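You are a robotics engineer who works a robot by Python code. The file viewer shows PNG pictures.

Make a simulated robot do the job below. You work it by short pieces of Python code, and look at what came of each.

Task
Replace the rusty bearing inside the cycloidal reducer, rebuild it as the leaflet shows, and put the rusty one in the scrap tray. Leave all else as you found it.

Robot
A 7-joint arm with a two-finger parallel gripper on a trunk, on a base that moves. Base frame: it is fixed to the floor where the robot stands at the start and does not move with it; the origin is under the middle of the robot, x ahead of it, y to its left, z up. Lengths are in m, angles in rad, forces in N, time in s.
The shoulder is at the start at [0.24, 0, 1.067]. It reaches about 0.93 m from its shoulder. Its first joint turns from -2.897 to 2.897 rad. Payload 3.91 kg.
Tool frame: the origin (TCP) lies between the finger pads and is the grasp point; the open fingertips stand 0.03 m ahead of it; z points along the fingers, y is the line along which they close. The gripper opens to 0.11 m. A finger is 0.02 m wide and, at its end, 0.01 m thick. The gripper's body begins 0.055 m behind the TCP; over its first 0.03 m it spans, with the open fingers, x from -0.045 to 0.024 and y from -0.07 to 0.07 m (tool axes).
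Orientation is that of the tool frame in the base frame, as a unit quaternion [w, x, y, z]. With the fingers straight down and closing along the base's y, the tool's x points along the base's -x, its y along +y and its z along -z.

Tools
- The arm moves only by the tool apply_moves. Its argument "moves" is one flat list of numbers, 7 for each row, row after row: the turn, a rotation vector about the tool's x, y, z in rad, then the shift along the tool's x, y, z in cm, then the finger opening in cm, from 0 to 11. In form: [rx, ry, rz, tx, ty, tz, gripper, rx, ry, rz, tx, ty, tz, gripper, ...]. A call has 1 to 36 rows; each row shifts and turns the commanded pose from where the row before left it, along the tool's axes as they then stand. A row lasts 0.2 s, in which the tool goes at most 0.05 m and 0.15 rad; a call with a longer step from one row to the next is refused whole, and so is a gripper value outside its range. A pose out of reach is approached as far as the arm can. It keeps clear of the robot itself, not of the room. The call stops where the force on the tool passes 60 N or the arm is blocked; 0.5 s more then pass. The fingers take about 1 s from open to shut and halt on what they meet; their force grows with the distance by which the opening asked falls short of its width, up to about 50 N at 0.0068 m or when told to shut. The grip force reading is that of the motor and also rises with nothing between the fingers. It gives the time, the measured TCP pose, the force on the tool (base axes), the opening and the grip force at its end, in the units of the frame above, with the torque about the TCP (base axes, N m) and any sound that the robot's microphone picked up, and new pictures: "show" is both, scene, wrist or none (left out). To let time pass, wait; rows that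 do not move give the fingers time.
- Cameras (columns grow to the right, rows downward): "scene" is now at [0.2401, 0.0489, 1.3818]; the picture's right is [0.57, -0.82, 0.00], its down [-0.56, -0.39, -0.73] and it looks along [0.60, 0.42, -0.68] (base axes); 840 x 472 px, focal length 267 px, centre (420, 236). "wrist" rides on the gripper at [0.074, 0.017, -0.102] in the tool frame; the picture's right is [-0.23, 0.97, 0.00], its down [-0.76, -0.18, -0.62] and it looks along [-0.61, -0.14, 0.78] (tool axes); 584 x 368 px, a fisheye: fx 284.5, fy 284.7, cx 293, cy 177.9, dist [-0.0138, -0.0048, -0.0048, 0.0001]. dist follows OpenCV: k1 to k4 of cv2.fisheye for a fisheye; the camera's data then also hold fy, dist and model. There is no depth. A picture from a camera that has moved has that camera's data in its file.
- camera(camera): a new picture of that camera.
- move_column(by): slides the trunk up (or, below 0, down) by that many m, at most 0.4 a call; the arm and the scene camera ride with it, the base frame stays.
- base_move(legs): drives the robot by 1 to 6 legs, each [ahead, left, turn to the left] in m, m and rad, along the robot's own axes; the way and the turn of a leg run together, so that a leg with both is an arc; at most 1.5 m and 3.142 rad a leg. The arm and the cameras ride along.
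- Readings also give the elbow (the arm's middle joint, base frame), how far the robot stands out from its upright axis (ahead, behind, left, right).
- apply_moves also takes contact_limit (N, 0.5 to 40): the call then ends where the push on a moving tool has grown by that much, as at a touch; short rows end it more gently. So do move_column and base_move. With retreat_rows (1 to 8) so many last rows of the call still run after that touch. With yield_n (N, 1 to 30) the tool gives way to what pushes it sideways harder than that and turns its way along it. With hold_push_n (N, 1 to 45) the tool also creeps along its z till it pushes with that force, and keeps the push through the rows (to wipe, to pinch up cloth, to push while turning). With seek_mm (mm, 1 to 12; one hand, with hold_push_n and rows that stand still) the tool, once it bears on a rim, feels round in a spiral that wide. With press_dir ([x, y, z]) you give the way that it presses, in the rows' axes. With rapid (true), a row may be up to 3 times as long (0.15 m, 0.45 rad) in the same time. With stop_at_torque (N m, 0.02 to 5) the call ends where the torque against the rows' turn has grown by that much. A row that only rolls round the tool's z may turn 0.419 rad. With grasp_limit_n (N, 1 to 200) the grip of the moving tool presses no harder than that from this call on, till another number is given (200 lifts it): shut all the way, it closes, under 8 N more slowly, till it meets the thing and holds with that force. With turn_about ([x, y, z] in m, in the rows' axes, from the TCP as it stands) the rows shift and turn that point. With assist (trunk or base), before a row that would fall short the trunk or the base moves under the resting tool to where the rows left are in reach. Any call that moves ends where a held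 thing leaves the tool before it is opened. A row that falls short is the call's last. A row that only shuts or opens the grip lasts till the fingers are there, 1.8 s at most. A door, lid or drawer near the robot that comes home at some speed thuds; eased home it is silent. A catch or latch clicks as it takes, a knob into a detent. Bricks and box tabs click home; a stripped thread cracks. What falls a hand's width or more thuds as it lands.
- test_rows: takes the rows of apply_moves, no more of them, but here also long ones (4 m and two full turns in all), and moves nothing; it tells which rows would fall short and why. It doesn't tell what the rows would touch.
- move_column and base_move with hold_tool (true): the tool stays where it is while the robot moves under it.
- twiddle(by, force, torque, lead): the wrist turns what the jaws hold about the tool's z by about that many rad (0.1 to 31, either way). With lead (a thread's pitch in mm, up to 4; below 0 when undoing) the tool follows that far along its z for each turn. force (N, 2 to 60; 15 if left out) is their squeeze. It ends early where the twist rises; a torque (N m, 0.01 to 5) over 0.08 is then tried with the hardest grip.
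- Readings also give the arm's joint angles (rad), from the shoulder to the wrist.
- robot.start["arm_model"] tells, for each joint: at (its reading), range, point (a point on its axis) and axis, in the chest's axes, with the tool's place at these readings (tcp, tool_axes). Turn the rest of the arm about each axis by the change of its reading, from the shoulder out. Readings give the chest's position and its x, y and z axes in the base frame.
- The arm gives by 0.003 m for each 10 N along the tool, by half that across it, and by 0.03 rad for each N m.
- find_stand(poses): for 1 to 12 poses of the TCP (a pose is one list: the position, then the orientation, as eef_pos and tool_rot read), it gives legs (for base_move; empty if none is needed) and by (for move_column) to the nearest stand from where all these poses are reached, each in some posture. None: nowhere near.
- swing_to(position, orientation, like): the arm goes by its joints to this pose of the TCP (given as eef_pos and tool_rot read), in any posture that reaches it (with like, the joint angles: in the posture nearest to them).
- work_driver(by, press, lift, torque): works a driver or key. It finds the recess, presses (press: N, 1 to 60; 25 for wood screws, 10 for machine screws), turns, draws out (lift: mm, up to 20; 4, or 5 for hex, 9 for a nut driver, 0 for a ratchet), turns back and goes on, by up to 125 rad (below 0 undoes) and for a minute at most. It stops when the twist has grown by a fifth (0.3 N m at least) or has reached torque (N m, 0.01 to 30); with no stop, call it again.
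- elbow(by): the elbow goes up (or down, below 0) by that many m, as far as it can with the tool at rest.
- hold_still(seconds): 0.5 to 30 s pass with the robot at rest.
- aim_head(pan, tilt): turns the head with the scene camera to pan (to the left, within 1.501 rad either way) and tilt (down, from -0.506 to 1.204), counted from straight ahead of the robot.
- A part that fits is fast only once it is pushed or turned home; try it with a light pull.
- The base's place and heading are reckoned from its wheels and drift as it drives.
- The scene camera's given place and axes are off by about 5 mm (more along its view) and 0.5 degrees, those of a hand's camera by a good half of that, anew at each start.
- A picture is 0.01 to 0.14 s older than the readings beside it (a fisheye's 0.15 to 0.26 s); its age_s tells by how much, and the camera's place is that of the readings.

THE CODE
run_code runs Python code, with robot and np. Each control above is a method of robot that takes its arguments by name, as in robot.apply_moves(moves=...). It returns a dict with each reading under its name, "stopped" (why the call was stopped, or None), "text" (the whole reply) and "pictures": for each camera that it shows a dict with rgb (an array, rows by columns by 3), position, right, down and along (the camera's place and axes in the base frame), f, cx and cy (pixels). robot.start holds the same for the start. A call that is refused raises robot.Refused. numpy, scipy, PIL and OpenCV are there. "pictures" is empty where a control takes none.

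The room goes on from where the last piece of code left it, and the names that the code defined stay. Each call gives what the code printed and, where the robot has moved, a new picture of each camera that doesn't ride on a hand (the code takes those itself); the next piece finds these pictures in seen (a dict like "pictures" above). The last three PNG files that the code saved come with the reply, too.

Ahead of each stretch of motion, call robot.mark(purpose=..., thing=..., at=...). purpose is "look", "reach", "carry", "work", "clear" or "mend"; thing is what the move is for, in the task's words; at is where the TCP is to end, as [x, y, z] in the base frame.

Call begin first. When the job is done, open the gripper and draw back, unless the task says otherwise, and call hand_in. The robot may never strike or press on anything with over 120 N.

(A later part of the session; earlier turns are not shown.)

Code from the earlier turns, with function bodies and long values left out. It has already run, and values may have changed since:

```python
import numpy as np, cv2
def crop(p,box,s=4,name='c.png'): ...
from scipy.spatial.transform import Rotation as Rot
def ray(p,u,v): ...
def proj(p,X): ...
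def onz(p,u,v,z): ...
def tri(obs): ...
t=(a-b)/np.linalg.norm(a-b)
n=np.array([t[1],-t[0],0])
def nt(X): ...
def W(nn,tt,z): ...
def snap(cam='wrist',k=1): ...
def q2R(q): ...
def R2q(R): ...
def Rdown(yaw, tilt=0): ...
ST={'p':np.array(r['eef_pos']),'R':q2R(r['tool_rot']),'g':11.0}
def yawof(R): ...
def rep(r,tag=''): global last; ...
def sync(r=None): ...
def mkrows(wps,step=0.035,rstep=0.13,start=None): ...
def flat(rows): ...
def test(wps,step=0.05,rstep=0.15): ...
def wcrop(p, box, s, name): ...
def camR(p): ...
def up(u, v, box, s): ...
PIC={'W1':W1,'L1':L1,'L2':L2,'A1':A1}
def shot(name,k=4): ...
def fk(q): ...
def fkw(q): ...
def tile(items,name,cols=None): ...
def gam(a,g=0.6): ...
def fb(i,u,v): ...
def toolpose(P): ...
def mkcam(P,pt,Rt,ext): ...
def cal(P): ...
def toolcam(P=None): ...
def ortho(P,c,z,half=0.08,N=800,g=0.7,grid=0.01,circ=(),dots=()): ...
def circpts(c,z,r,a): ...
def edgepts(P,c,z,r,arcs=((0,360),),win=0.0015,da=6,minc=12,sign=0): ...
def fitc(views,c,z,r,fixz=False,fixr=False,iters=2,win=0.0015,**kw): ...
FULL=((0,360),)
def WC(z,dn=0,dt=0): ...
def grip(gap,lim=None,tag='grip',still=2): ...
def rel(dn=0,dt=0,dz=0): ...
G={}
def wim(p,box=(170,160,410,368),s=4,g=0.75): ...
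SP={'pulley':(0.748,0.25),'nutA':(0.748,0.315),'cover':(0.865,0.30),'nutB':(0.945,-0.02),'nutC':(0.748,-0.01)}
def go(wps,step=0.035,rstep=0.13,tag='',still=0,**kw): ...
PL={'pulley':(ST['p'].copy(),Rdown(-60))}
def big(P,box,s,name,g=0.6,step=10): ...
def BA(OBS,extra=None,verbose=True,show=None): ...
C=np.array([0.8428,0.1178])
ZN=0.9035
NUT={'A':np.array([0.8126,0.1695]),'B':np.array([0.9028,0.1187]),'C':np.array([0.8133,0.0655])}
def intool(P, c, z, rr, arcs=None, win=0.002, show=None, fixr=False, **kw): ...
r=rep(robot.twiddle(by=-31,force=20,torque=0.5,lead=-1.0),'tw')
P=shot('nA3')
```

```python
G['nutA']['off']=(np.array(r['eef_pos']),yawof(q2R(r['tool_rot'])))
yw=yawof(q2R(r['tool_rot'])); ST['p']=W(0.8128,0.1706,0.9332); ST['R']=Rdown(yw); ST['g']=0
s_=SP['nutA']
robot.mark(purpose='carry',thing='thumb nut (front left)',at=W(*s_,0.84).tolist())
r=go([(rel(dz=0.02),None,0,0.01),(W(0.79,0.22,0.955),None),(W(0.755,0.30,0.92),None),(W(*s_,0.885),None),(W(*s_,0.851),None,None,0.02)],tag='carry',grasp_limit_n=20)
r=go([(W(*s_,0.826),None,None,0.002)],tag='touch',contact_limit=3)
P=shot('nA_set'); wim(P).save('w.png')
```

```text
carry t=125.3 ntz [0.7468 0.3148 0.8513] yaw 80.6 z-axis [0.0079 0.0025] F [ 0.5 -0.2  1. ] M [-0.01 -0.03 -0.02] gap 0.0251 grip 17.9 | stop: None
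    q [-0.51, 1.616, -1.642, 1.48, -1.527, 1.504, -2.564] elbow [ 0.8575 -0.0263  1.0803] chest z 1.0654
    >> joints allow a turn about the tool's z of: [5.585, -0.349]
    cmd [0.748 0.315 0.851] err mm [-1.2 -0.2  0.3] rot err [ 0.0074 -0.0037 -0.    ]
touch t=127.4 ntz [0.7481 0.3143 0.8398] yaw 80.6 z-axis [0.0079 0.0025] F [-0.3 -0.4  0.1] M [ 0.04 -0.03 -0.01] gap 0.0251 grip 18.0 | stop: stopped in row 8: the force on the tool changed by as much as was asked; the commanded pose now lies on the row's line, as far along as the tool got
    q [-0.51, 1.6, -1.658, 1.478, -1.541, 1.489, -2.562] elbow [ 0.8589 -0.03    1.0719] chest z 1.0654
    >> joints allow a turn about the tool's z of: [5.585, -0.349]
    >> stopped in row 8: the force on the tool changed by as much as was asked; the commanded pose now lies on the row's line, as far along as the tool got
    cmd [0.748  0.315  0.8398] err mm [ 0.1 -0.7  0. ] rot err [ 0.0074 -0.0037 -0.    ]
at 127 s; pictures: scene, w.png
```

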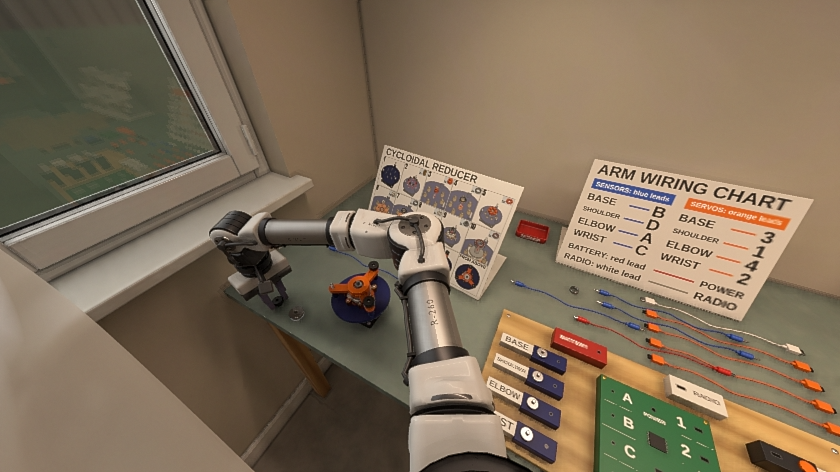

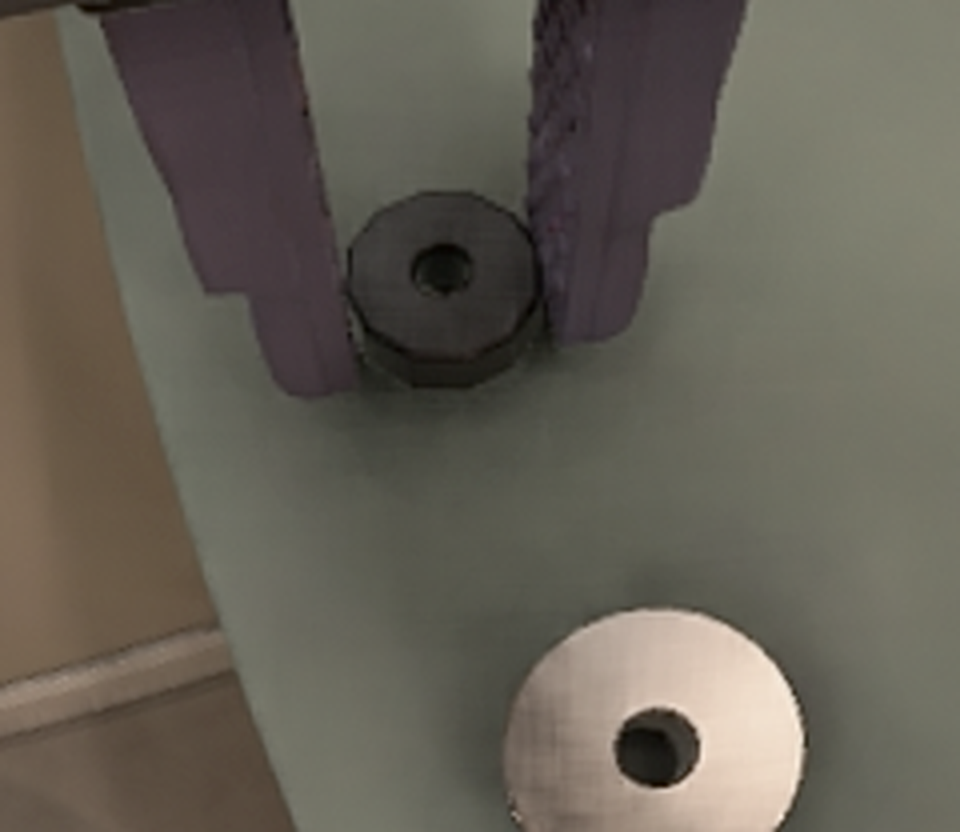

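```python
ST['R']=q2R(last['tool_rot'])
PL['nutA']=(ST['p'].copy(),Rdown(yw))
robot.mark(purpose='clear',thing='thumb nut (front left)',at=W(*s_,0.87).tolist())
r=grip(3.6,still=0,tag='open'); shot('nA_rel')
robot.mark(purpose='reach',thing='thumb nut (rear)',at=W(*NUT['B'],0.925).tolist())
r=go([(W(*s_,0.875),Rdown(yw)),(W(0.775,0.275,0.945),Rdown(45)),(W(0.87,0.155,0.962),Rdown(-35)),(W(*NUT['B'],0.946),Rdown(-60))],rstep=0.145,tag='toB',still=2)
P=shot('nB0'); x,d=intool(P,NUT['B'],ZN,0.0128,show='a.png'); wim(P).save('w.png')
```

```text
open t=128.2 ntz [0.7481 0.3143 0.8398] yaw 80.6 z-axis [0.0079 0.0025] F [ 0.2 -0.2  0. ] M [-0.04  0.02  0.03] gap 0.036 grip 0.1 | stop: None
    q [-0.51, 1.6, -1.658, 1.478, -1.541, 1.489, -2.562] elbow [ 0.8587 -0.0274  1.076 ] chest z 1.0654
    >> mean force: [0.17, -0.19, 0.09]
    >> joints allow a turn about the tool's z of: [5.585, -0.349]
toB t=132.8 ntz [0.9026 0.1182 0.9465] yaw -60.2 z-axis [0.001  0.0044] F [ 0.4 -0.6  0. ] M [0. 0. 0.] gap 0.036 grip 0.1 | stop: None
    q [0.127, 1.873, -1.585, 1.82, -1.283, 1.478, -0.415] elbow [ 0.9079 -0.242   1.1726] chest z 1.0654
    >> mean force: [0.21, -0.02, -0.13]
    >> joints allow a turn about the tool's z of: [3.491, -2.618]
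    cmd [0.9028 0.1187 0.946 ] err mm [-0.2 -0.5  0.5] rot err [-0.003   0.0033  0.0027]
circle [0.9031 0.1183 0.9035 0.0126] n [31] med err mm 0.09
   centre - tool axis (n,t) mm [0.26 0.17]  tool [0.9028 0.1179 0.9466]
at 133 s; pictures: scene, a.png, w.png
```

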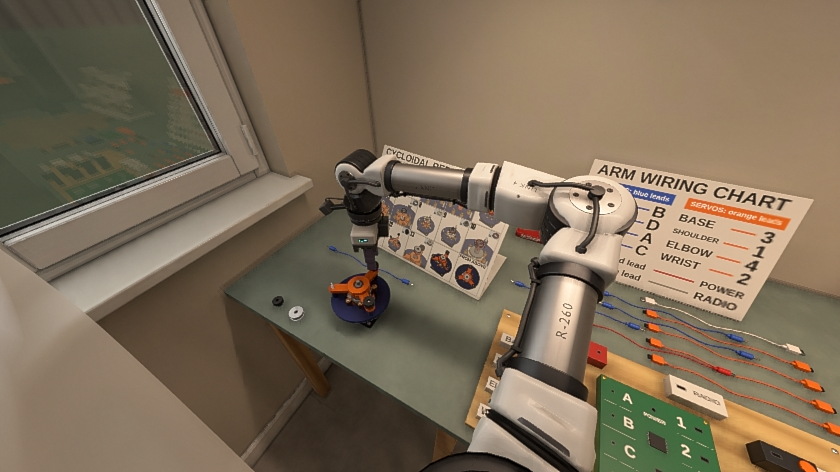

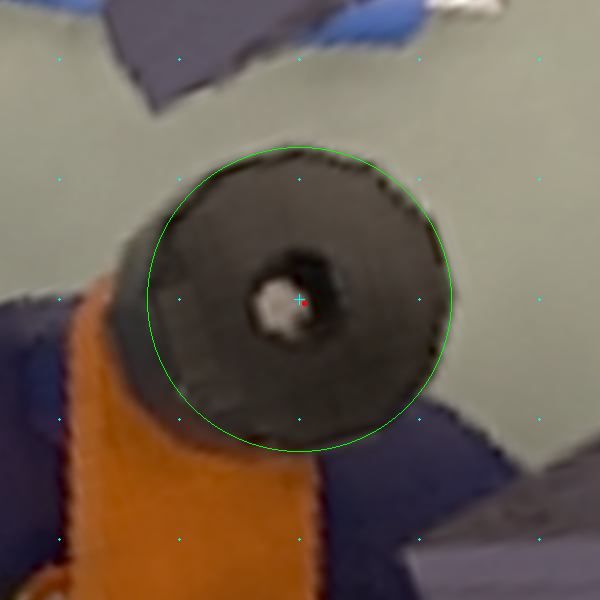

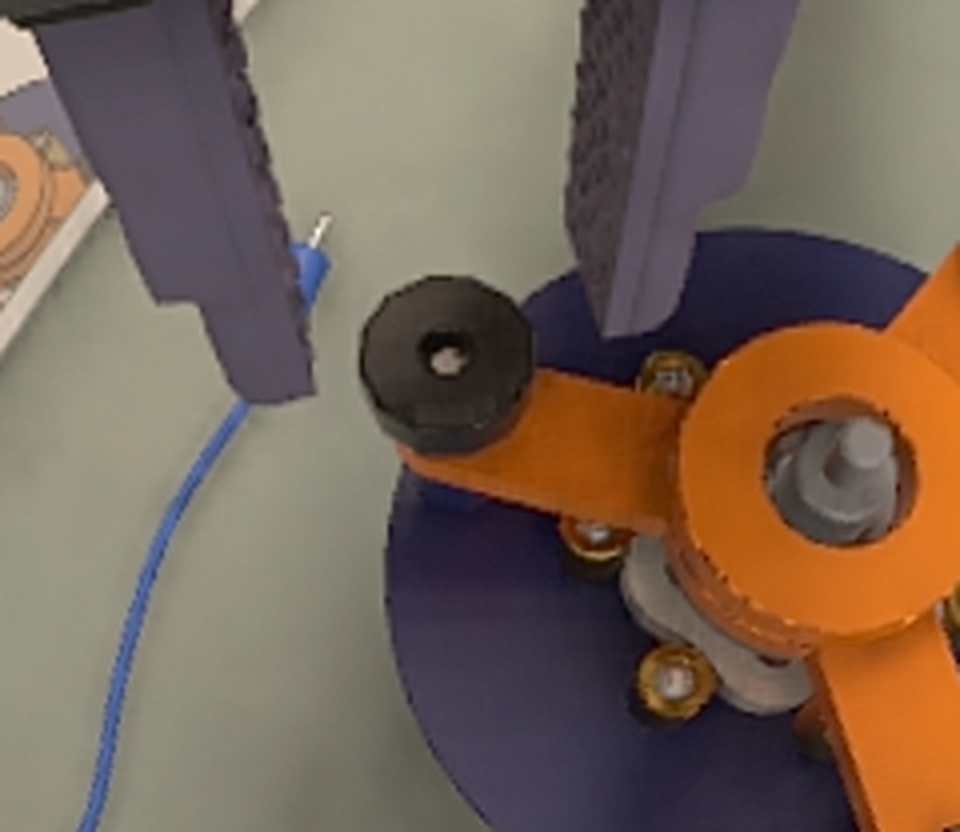

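```python
def trimR(P=None,gain=0.7):
    Rm=toolpose(P)[1] if P is not None else q2R(last['tool_rot'])
    ST['R']=ST['R']@Rot.from_rotvec(gain*Rot.from_matrix(ST['R'].T@Rm).as_rotvec()).as_matrix()
trimR(P)
r=go([(W(0.9030,0.1188,0.925),Rdown(-60),3.6,0.011)],tag='downB',contact_limit=6)
G['nutB']=dict(cmd=(ST['p'].copy(),ST['R'].copy()))
robot.mark(purpose='work',thing='thumb nut (rear)',at=W(*NUT['B'],0.933).tolist())
r=rep(robot.twiddle(by=-31,force=20,torque=0.5,lead=-1.0),'tw')
P=shot('nB3'); wim(P).save('w.png')
```

```text
downB t=134.1 ntz [0.9016 0.1182 0.9246] yaw -60.0 z-axis [-0.0019 -0.0087] F [-0.5 -0.   0.5] M [-0.01  0.    0.07] gap 0.036 grip 0.1 | stop: None
    q [0.115, 1.848, -1.623, 1.826, -1.311, 1.461, -0.408] elbow [ 0.9094 -0.2407  1.1615] chest z 1.0654
    >> joints allow a turn about the tool's z of: [3.491, -2.618]
    cmd [0.903  0.1188 0.925 ] err mm [-1.4 -0.6 -0.4] rot err [ 0.006  -0.0066  0.0001]
tw t=207.4 ntz [0.9024 0.1213 0.9272] yaw 70.4 z-axis [ 0.0143 -0.0063] F [-0.1  0.4 -1.2] M [0.   0.   0.02] gap 0.0391 grip 0.0 | stop: None
    q [0.112, 1.712, -1.51, 1.827, -1.431, 1.602, -2.649] elbow [ 0.9193 -0.2419  1.1184] chest z 1.0654
    >> mean force: [0.05, 0.02, -0.05]
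    >> fingers rolled: -17.977
    >> strokes: 7
at 207 s; pictures: scene, w.png
```

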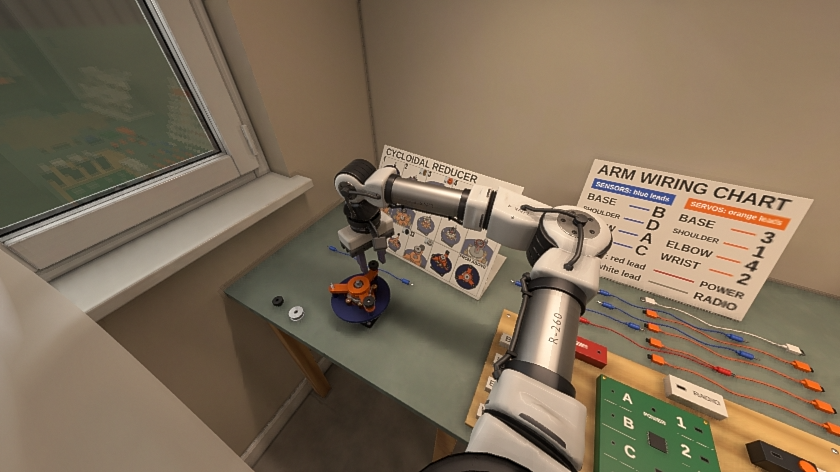

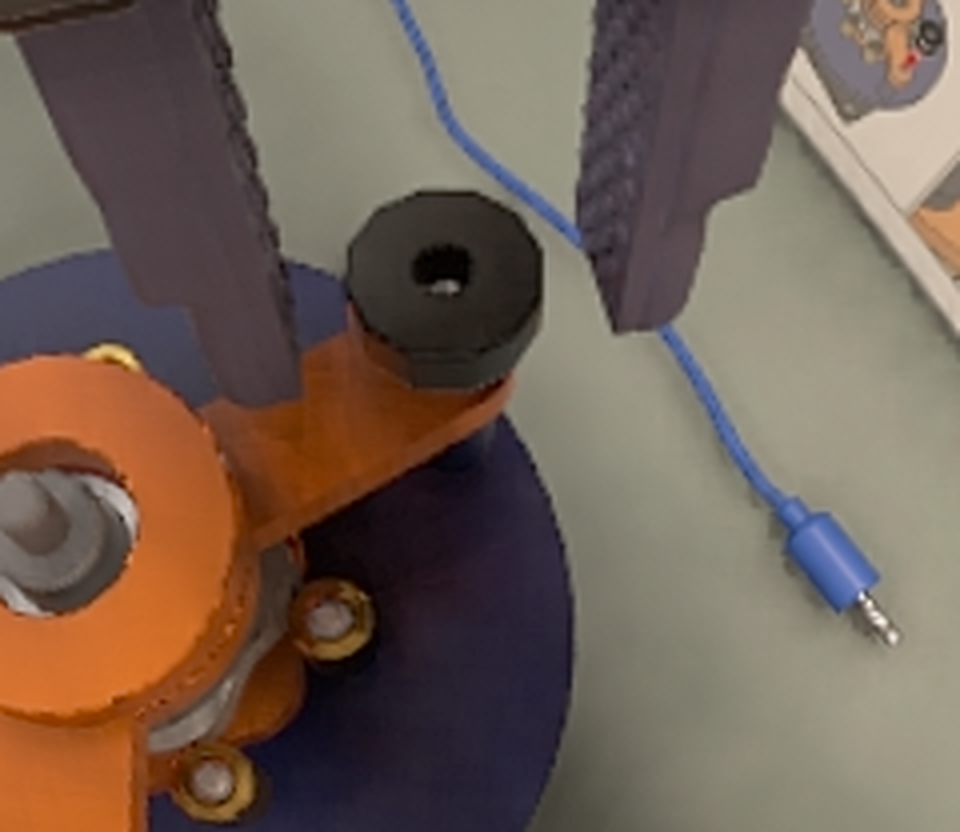

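```python
r=rep(robot.twiddle(by=-12,force=20,torque=0.5,lead=-1.0),'tw')
P=shot('nB4'); wim(P).save('w.png')
```

```text
tw t=223.9 ntz [0.902  0.1206 0.9341] yaw 70.4 z-axis [ 0.0161 -0.0054] F [0.3 1.  0.4] M [-0.01  0.    0.01] gap 0.0251 grip 18.7 | stop: it has come off its thread and is still held
    q [0.112, 1.721, -1.501, 1.826, -1.422, 1.607, -2.651] elbow [ 0.9186 -0.2407  1.1253] chest z 1.0654
    >> fingers rolled: -3.142
    >> strokes: 2
    >> stopped: it has come off its thread and is still held
at 224 s; pictures: scene, w.png
```

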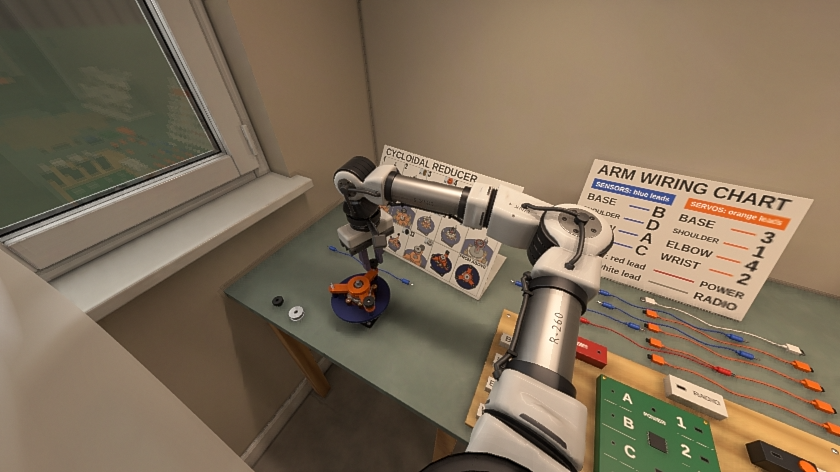

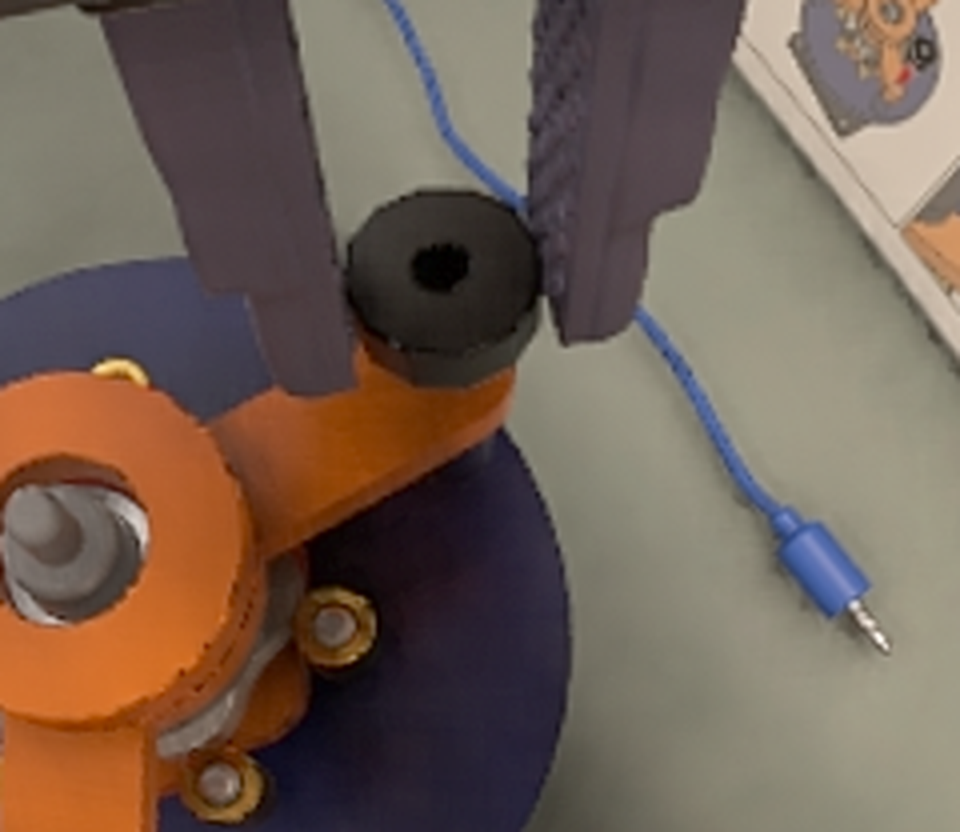

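```python
G['nutB']['off']=(np.array(r['eef_pos']),yawof(q2R(r['tool_rot'])))
ST['p'],ST['R']=toolpose(P); ST['g']=0
SP['nutB']=s_=(0.94,-0.02)
robot.mark(purpose='carry',thing='thumb nut (rear)',at=W(*s_,0.84).tolist())
r=go([(rel(dz=0.02),None,0,0.01),(W(0.925,0.05,0.952),Rdown(45)),(W(0.938,-0.01,0.915),Rdown(20)),(W(*s_,0.88),Rdown(10)),(W(*s_,0.847),None,None,0.02)],tag='carry')
r=go([(W(*s_,0.83),None,None,0.002)],tag='touch',contact_limit=3)
P=shot('nB_set'); PL['nutB']=(ST['p'].copy(),ST['R'].copy())
assert r['stopped'] and abs(r['eef_pos'][2]-0.84)<0.003
robot.mark(purpose='clear',thing='thumb nut (rear)',at=W(*s_,0.87).tolist())
r=grip(3.6,still=0,tag='open'); shot('nB_rel')
robot.mark(purpose='reach',thing='thumb nut (front right)',at=W(*NUT['C'],0.925).tolist())
r=go([(W(*s_,0.875),None),(W(0.905,-0.005,0.94),Rdown(-25)),(W(0.835,0.05,0.955),Rdown(-85)),(W(*NUT['C'],0.946),Rdown(-102))],rstep=0.145,tag='toC',still=2)
P=shot('nC0'); x,d=intool(P,NUT['C'],ZN,0.0128,show='a.png'); tile([wim(PIC['nB_rel']),wim(P)],'w.png')
```

```text
carry t=227.0 ntz [ 0.9395 -0.0204  0.847 ] yaw 10.3 z-axis [-0.0023 -0.0039] F [ 0.9 -0.6  0.6] M [0.03 0.02 0.01] gap 0.0251 grip 18.0 | stop: None
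    q [0.503, 1.662, -1.66, 2.044, -1.527, 1.452, -1.789] elbow [ 0.8945 -0.3773  1.0909] chest z 1.0654
    >> joints allow a turn about the tool's z of: [4.887, -1.222]
    cmd [ 0.94  -0.02   0.847] err mm [-0.5 -0.4  0. ] rot err [ 0.0034  0.0029 -0.0055]
touch t=228.7 ntz [ 0.9413 -0.0208  0.8401] yaw 10.3 z-axis [-0.0023 -0.0039] F [-0.2  0.1  1.1] M [ 0.01 -0.   -0.01] gap 0.0251 grip 18.4 | stop: stopped in row 6: the force on the tool changed by as much as was asked; the commanded pose now lies on the row's line, as far along as the tool got
    q [0.497, 1.649, -1.677, 2.04, -1.545, 1.442, -1.787] elbow [ 0.8956 -0.3741  1.0893] chest z 1.0654
    >> joints allow a turn about the tool's z of: [4.712, -1.222]
    >> stopped in row 6: the force on the tool changed by as much as was asked; the commanded pose now lies on the row's line, as far along as the tool got
    cmd [ 0.94   -0.02    0.8401] err mm [ 1.3 -0.8  0. ] rot err [ 0.0034  0.0029 -0.0055]
open t=229.4 ntz [ 0.9415 -0.0211  0.84  ] yaw 10.0 z-axis [-0.0041 -0.0017] F [-0.   0.2  0. ] M [ 0.01 -0.03  0.  ] gap 0.036 grip 0.0 | stop: None
    q [0.499, 1.649, -1.677, 2.04, -1.545, 1.442, -1.778] elbow [ 0.8932 -0.3761  1.0887] chest z 1.0654
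    >> mean force: [-0.05, 0.33, 0.33]
    >> joints allow a turn about the tool's z of: [4.712, -1.222]
toC t=233.3 ntz [0.812  0.0642 0.9452] yaw -102.2 z-axis [ 0.0003 -0.0045] F [ 0.8 -0.4 -0.3] M [ 0.01 -0.01  0.  ] gap 0.036 grip 0.3 | stop: None
    q [0.25, 1.899, -1.501, 2.164, -1.26, 1.447, 0.548] elbow [ 0.9001 -0.2855  1.1843] chest z 1.0657
    >> mean force: [-0.58, 0.43, -0.1]
    >> joints allow a turn about the tool's z of: [2.443, -3.491]
    cmd [0.8133 0.0655 0.946 ] err mm [-1.3 -1.3 -0.8] rot err [-0.0012 -0.0043  0.0033]
circle [0.8126 0.0653 0.9035 0.0127] n [32] med err mm 0.12
   centre - tool axis (n,t) mm [-0.33  1.55]  tool [0.8129 0.0639 0.945 ]
at 233 s; pictures: scene, a.png, w.png
```

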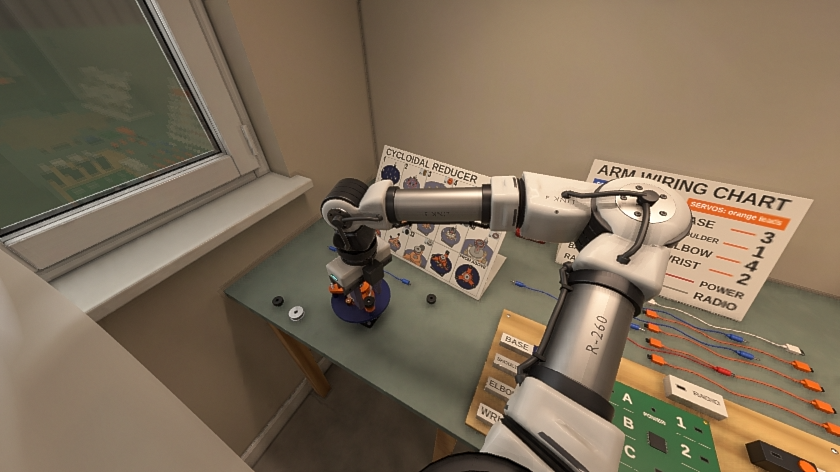

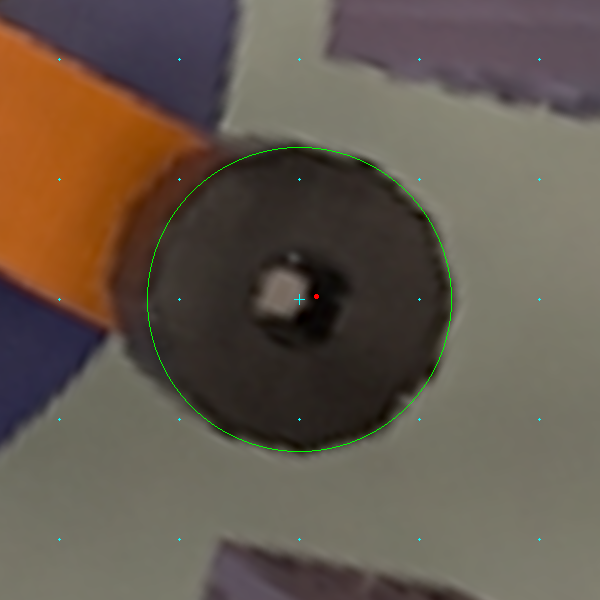

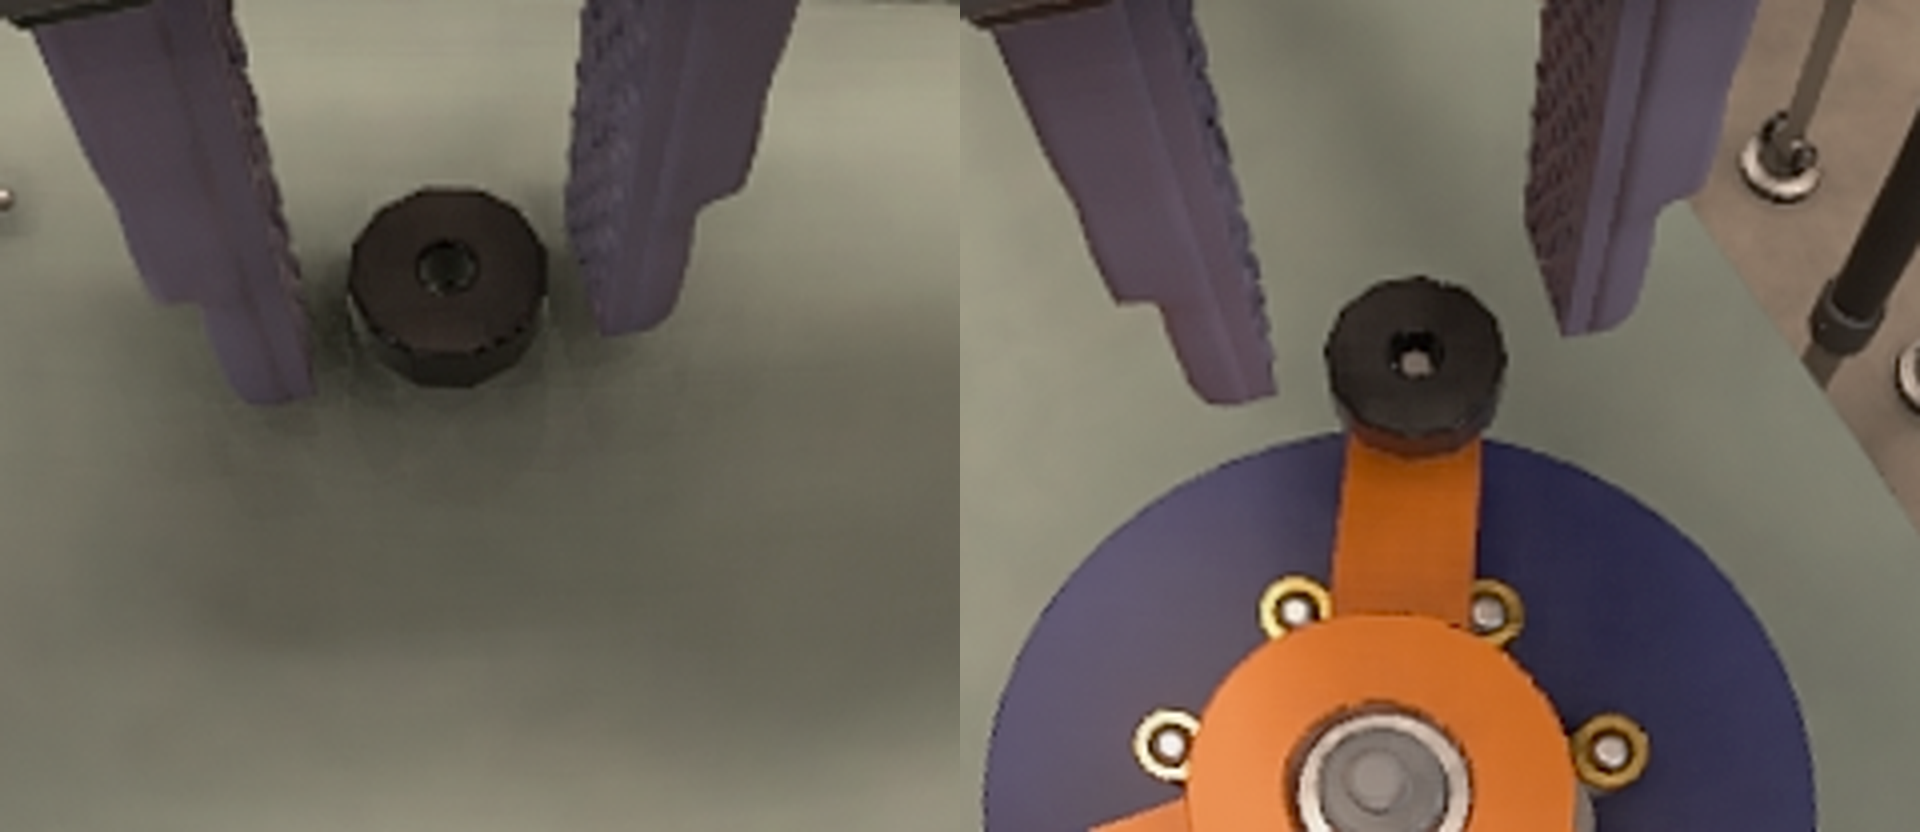

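```python
trimR(P,0.4)
r=go([(W(0.8131,0.0668,0.9255),Rdown(-102),3.6,0.011)],tag='downC',contact_limit=6)
G['nutC']=dict(cmd=(ST['p'].copy(),ST['R'].copy()))
robot.mark(purpose='work',thing='thumb nut (front right)',at=W(*NUT['C'],0.933).tolist())
for i in range(2):
    r=rep(robot.twiddle(by=-24,force=20,torque=0.5,lead=-1.0),'tw')
    if r['stopped']: break
P=shot('nC3'); wim(P).save('w.png')
```

```text
downC t=234.5 ntz [0.8124 0.0669 0.925 ] yaw -102.1 z-axis [ 0.0003 -0.0045] F [ 0.6 -0.2  0.2] M [-0.03  0.02 -0.03] gap 0.036 grip 0.0 | stop: None
    q [0.234, 1.88, -1.548, 2.171, -1.302, 1.421, 0.56] elbow [ 0.9027 -0.2787  1.1757] chest z 1.0657
    >> joints allow a turn about the tool's z of: [2.443, -3.491]
    cmd [0.8131 0.0668 0.9255] err mm [-0.7  0.1 -0.5] rot err [-0.0012 -0.0043  0.0019]
tw t=307.9 ntz [0.8143 0.0667 0.9278] yaw 78.0 z-axis [-0.0127  0.0019] F [-0.5  0.2  0.6] M [0.01 0.03 0.03] gap 0.0386 grip 0.1 | stop: None
    q [0.227, 1.684, -1.44, 2.166, -1.391, 1.607, -2.553] elbow [ 0.9169 -0.2809  1.1121] chest z 1.0657
    >> mean force: [-0.04, -0.02, -0.1]
    >> fingers rolled: -18.85
    >> strokes: 7
tw t=324.4 ntz [0.8143 0.0675 0.9329] yaw 78.1 z-axis [-0.0151 -0.0019] F [-0.  -0.7  0.2] M [ 0.01  0.04 -0.02] gap 0.0243 grip 17.9 | stop: it has come off its thread and is still held
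    q [0.225, 1.689, -1.429, 2.159, -1.379, 1.616, -2.56] elbow [ 0.9167 -0.2825  1.1145] chest z 1.0657
    >> fingers rolled: -3.142
    >> strokes: 2
    >> stopped: it has come off its thread and is still held
at 324 s; pictures: scene, w.png
```

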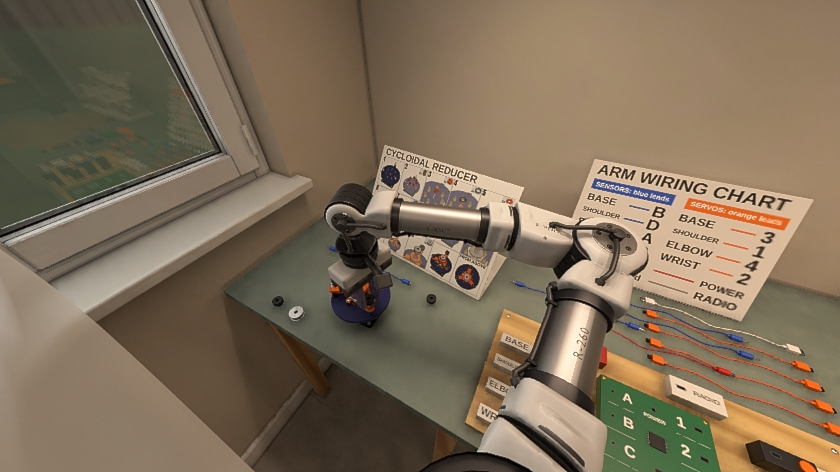

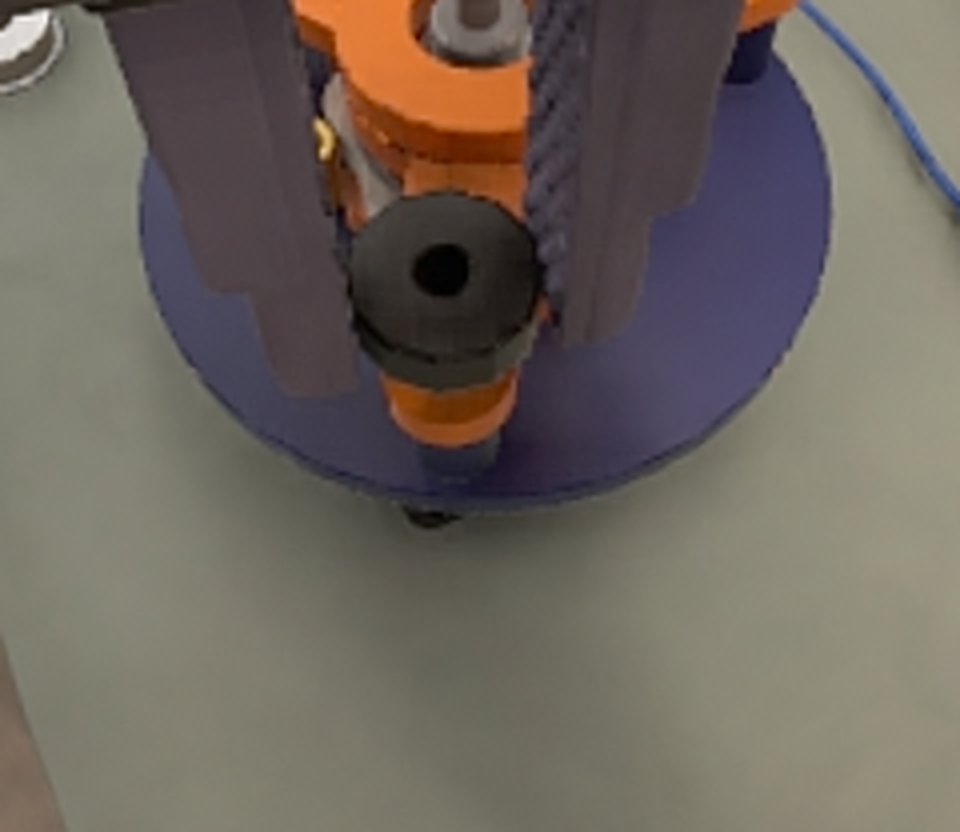

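```python
G['nutC']['off']=(np.array(r['eef_pos']),yawof(q2R(r['tool_rot'])))
ST['p'],ST['R']=toolpose(P); ST['g']=0
s_=SP['nutC']
robot.mark(purpose='carry',thing='thumb nut (front right)',at=W(*s_,0.84).tolist())
r=go([(rel(dz=0.02),None,0,0.01),(W(0.775,0.02,0.95),Rdown(60)),(W(0.752,-0.005,0.915),Rdown(45)),(W(*s_,0.88),Rdown(40)),(W(*s_,0.846),None,None,0.02)],tag='carry')
r=go([(W(*s_,0.83),None,None,0.002)],tag='touch',contact_limit=3)
P=shot('nC_set'); PL['nutC']=(ST['p'].copy(),ST['R'].copy())
assert r['stopped'] and abs(r['eef_pos'][2]-0.84)<0.003
robot.mark(purpose='clear',thing='thumb nut (front right)',at=W(*s_,0.87).tolist())
r=grip(3.6,still=0,tag='open'); shot('nC_rel')
def V(k,a=-80,b=80):
    P=PIC[k]; c=cal(P); d=WC(0)-c['position']; y=np.degrees(np.arctan2(d@t,d@n)); return (c,((y+a,y+b),))
hub=fitc([V(k) for k in ('nA0','nA3','nB0','nB3','nC0')],C,0.897,0.025,win=0.003,iters=3)
bore=fitc([V(k,100,260) for k in ('nA0','nA3','nB0','nB3','nC3')],C,0.897,0.0125,win=0.002,iters=3)
plate=fitc([(cal(PIC[k]),FULL) for k in ('A1','A3','nA0','nA3','nB0','nB3','nC0')],C,0.853,0.070,win=0.003,iters=3)
tile([ortho(cal(PIC[k]),C,0.8865,0.075,500) for k in ('nA0','nA3','nB0','nB3','nC0','nC3')],'a.png',3)
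```

```text
carry t=327.2 ntz [ 0.7481 -0.0099  0.8465] yaw 40.2 z-axis [-0.0004  0.002 ] F [ 0.2  0.2 -0.9] M [ 0.04 -0.01  0.01] gap 0.0243 grip 18.4 | stop: None
    q [0.37, 1.676, -1.658, 2.503, -1.578, 1.433, -1.716] elbow [ 0.9061 -0.3311  1.0989] chest z 1.0657
    >> joints allow a turn about the tool's z of: [4.712, -1.222]
    cmd [ 0.748 -0.01   0.846] err mm [0.1 0.1 0.5] rot err [-0.0018 -0.001  -0.0034]
touch t=328.8 ntz [ 0.7487 -0.0093  0.8377] yaw 40.2 z-axis [-0.0004  0.002 ] F [-0.4  0.   0.4] M [ 0.    0.   -0.01] gap 0.0243 grip 18.1 | stop: stopped in row 6: the force on the tool changed by as much as was asked; the commanded pose now lies on the row's line, as far along as the tool got
    q [0.368, 1.669, -1.682, 2.501, -1.602, 1.424, -1.716] elbow [ 0.9085 -0.3301  1.0958] chest z 1.0656
    >> joints allow a turn about the tool's z of: [4.712, -1.222]
    >> stopped in row 6: the force on the tool changed by as much as was asked; the commanded pose now lies on the row's line, as far along as the tool got
    cmd [ 0.748  -0.01    0.8377] err mm [0.7 0.7 0. ] rot err [-0.0018 -0.001  -0.0034]
open t=329.6 ntz [ 0.7483 -0.0095  0.8377] yaw 40.2 z-axis [-0.0004  0.002 ] F [0.1 0.5 0.2] M [-0.02 -0.03  0.  ] gap 0.0353 grip 0.0 | stop: None
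    q [0.368, 1.669, -1.682, 2.503, -1.602, 1.424, -1.714] elbow [ 0.9085 -0.3301  1.0958] chest z 1.0657
    >> mean force: [0.12, -0.31, -0.02]
    >> joints allow a turn about the tool's z of: [4.712, -1.222]
circle [0.8425 0.1187 0.8952 0.0253] n [27, 24, 24, 23, 25] med err mm 0.27
circle [0.8424 0.1189 0.8955 0.0117] n [27, 27, 27, 27, 24] med err mm 0.21
circle [0.8422 0.1184 0.8536 0.0702] n [36, 40, 37, 35, 36, 29, 29] med err mm 0.22
at 330 s; pictures: scene, a.png
```

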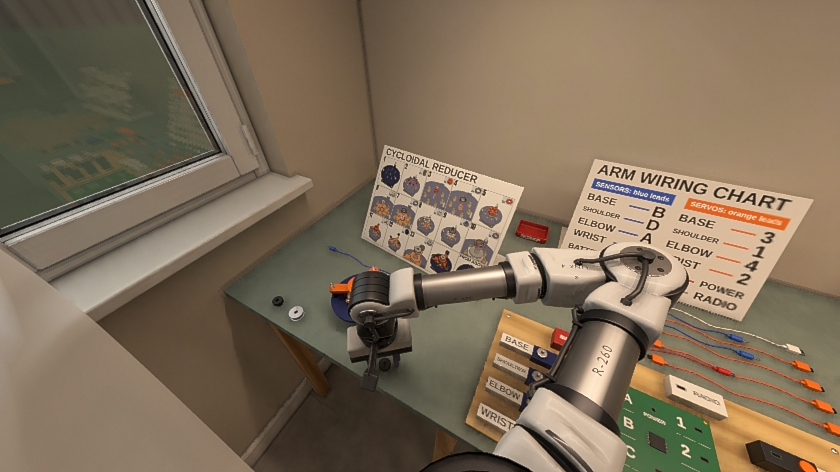

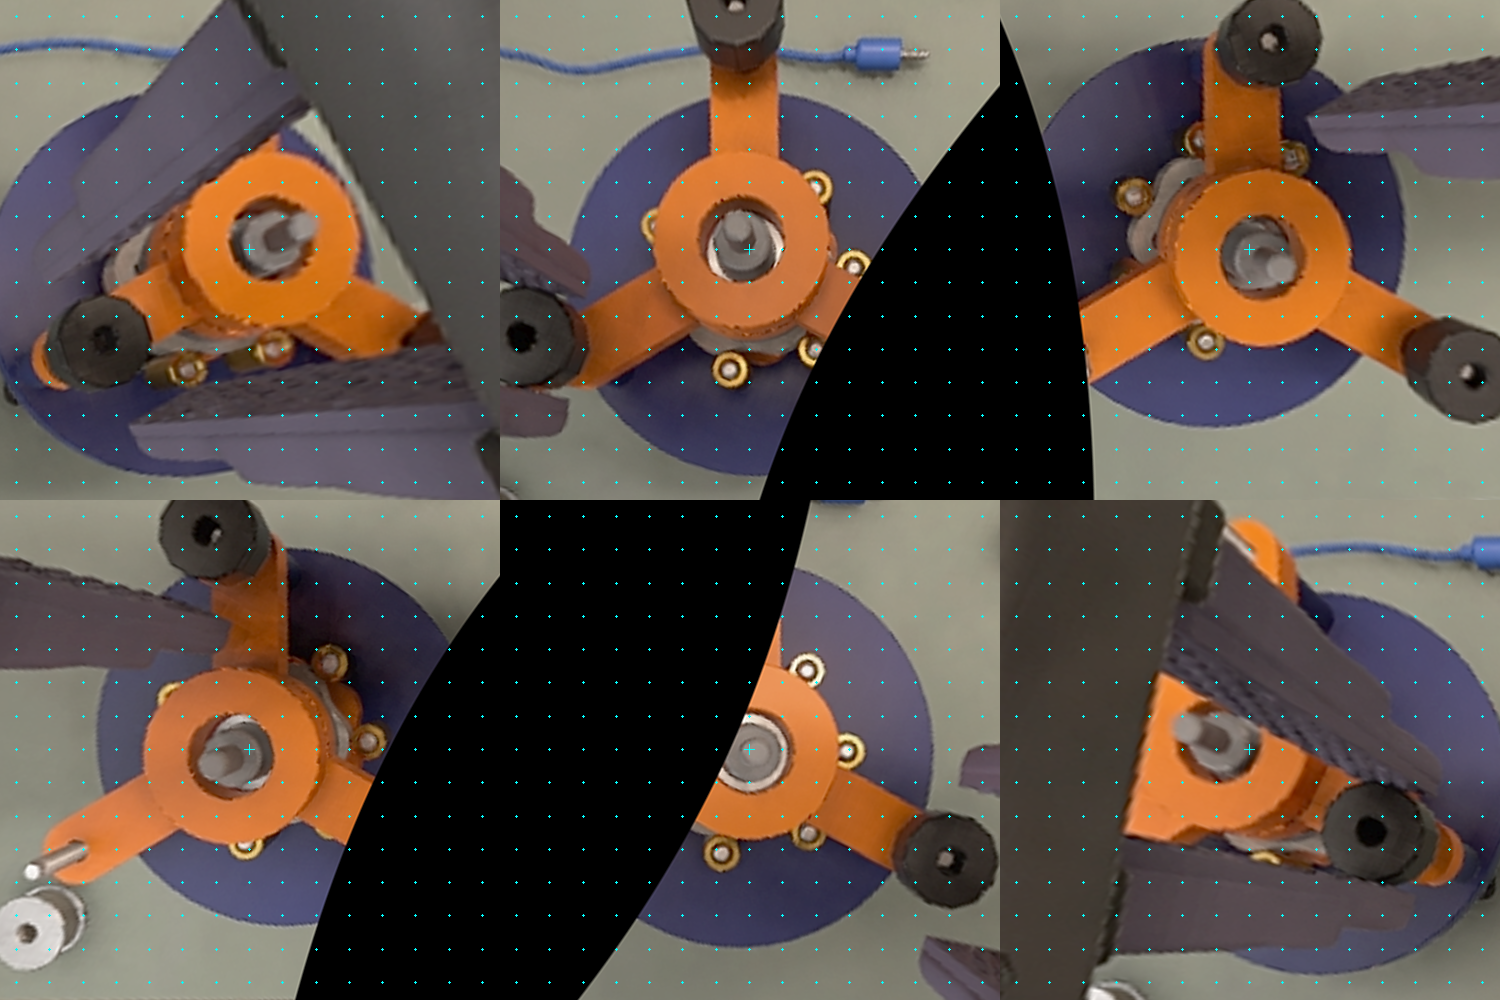

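```python
C=np.array([0.8426,0.1183])
robot.mark(purpose='reach',thing='cover of the reducer',at=WC(0.918).tolist())
r=go([(W(*s_,0.875),None),(W(0.765,0.012,0.945),Rdown(27),6.2),(W(0.825,0.095,0.957),Rdown(6)),(WC(0.946),Rdown(1))],rstep=0.145,tag='toCover',still=2)
P=shot('cv0'); x,d=intool(P,C,0.8953,0.0252,show='a.png'); wim(P,(130,130,450,368),4).save('w.png')
```

```text
toCover t=332.0 ntz [0.8435 0.1183 0.9467] yaw 1.2 z-axis [-0.0023 -0.0017] F [-0.3  0.1  0.4] M [-0.02  0.01 -0.03] gap 0.0627 grip 0.2 | stop: None
    q [0.108, 1.836, -1.522, 1.957, -1.302, 1.517, -1.316] elbow [ 0.9112 -0.2359  1.163 ] chest z 1.0657
    >> mean force: [0.18, 0.86, -0.35]
    >> joints allow a turn about the tool's z of: [4.363, -1.745]
    cmd [0.8426 0.1183 0.946 ] err mm [0.9 0.  0.7] rot err [ 0.0016  0.0023 -0.0029]
circle [0.8422 0.1186 0.8953 0.0252] n [31] med err mm 0.18
   centre - tool axis (n,t) mm [-1.06  1.13]  tool [0.8434 0.1176 0.9469]
at 332 s; pictures: scene, a.png, w.png
```

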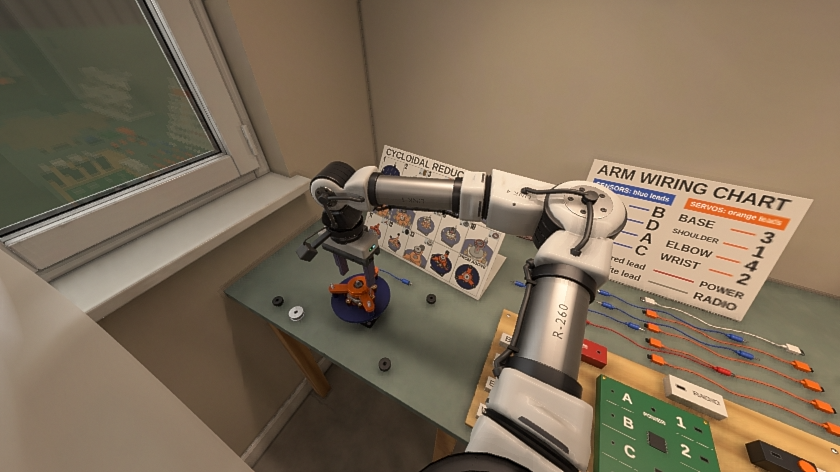

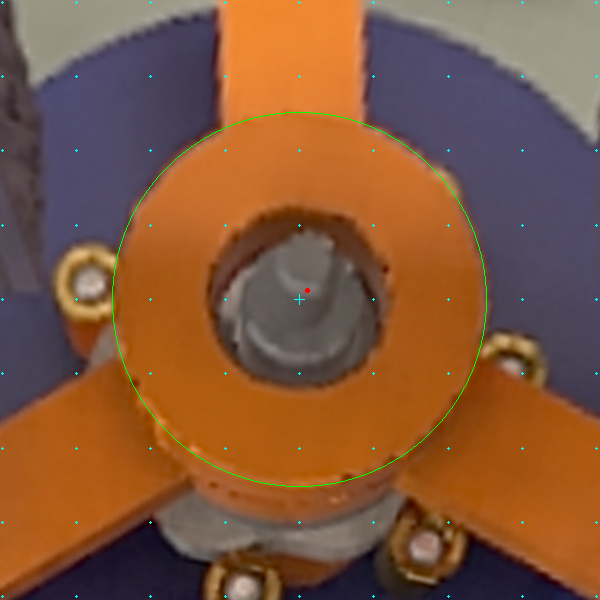

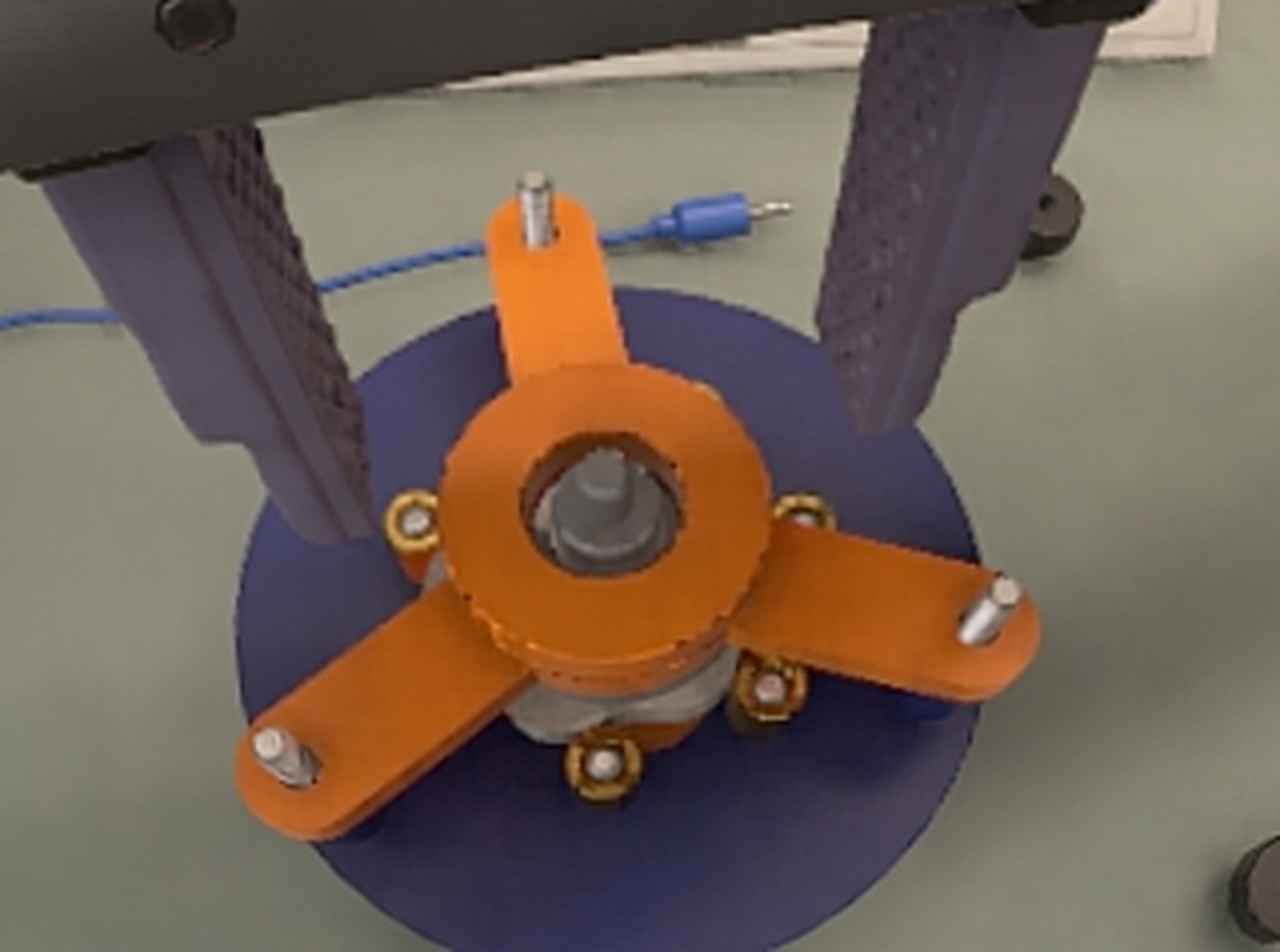

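```python
trimR(P,0.4)
r=go([(WC(0.9178,-0.001,0.0008),Rdown(1),6.0,0.01)],tag='downCv',contact_limit=5,still=2)
P=shot('cv1'); x,d=intool(P,C,0.8953,0.0252)
assert not r['stopped'] and np.abs(d).max()<0.0015
robot.mark(purpose='work',thing='cover of the reducer',at=WC(0.95).tolist())
r=grip(0,40); P=shot('cv_g'); G['cover']=dict(cmd=(ST['p'].copy(),ST['R'].copy()),pose=toolpose(P),gap=r['finger_gap'])
r=go([(rel(dz=0.008),None,None,0.003)],tag='pull',contact_limit=25,still=2)
P=shot('cv_p1'); tile([wim(PIC[k],(130,130,450,368),2.8) for k in ('cv_g','cv_p1')],'w.png')
```

```text
downCv t=334.1 ntz [0.8435 0.1187 0.9186] yaw 1.1 z-axis [0.0003 0.002 ] F [-0.   0.6 -0.5] M [ 0.02 -0.03 -0.02] gap 0.0604 grip 0.0 | stop: None
    q [0.101, 1.805, -1.573, 1.977, -1.358, 1.477, -1.297] elbow [ 0.9138 -0.2363  1.1496] chest z 1.0657
    >> mean force: [0.21, -0.22, -0.18]
    >> joints allow a turn about the tool's z of: [4.363, -1.745]
    cmd [0.8416 0.1191 0.9178] err mm [ 1.9 -0.4  0.8] rot err [-0.002  -0.0003 -0.0009]
circle [0.8441 0.1191 0.8953 0.0249] n [32] med err mm 0.09
   centre - tool axis (n,t) mm [0.68 0.54]  tool [0.8434 0.1185 0.9187]
grip t=335.4 ntz [0.8435 0.1187 0.9185] yaw 1.1 z-axis [0.0003 0.002 ] F [-0.6 -0.2  0.8] M [ 0.01 -0.   -0.02] gap 0.0489 grip 38.2 | stop: None
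    q [0.101, 1.805, -1.573, 1.977, -1.358, 1.477, -1.297] elbow [ 0.9138 -0.2363  1.1496] chest z 1.0657
    >> mean force: [-0.17, -0.15, -0.05]
    >> joints allow a turn about the tool's z of: [4.363, -1.745]
pull t=336.6 ntz [0.8421 0.1187 0.926 ] yaw 1.1 z-axis [0.0023 0.0017] F [-0.2 -0.4 -1.1] M [0.02 0.04 0.  ] gap 0.0489 grip 37.7 | stop: None
    q [0.101, 1.815, -1.559, 1.972, -1.344, 1.487, -1.299] elbow [ 0.9152 -0.2353  1.1545] chest z 1.0657
    >> mean force: [0.09, -0.27, -0.34]
    >> joints allow a turn about the tool's z of: [4.363, -1.745]
    cmd [0.8416 0.1191 0.9258] err mm [ 0.5 -0.4  0.2] rot err [-0.0016 -0.0023 -0.0009]
at 337 s; pictures: scene, w.png
```

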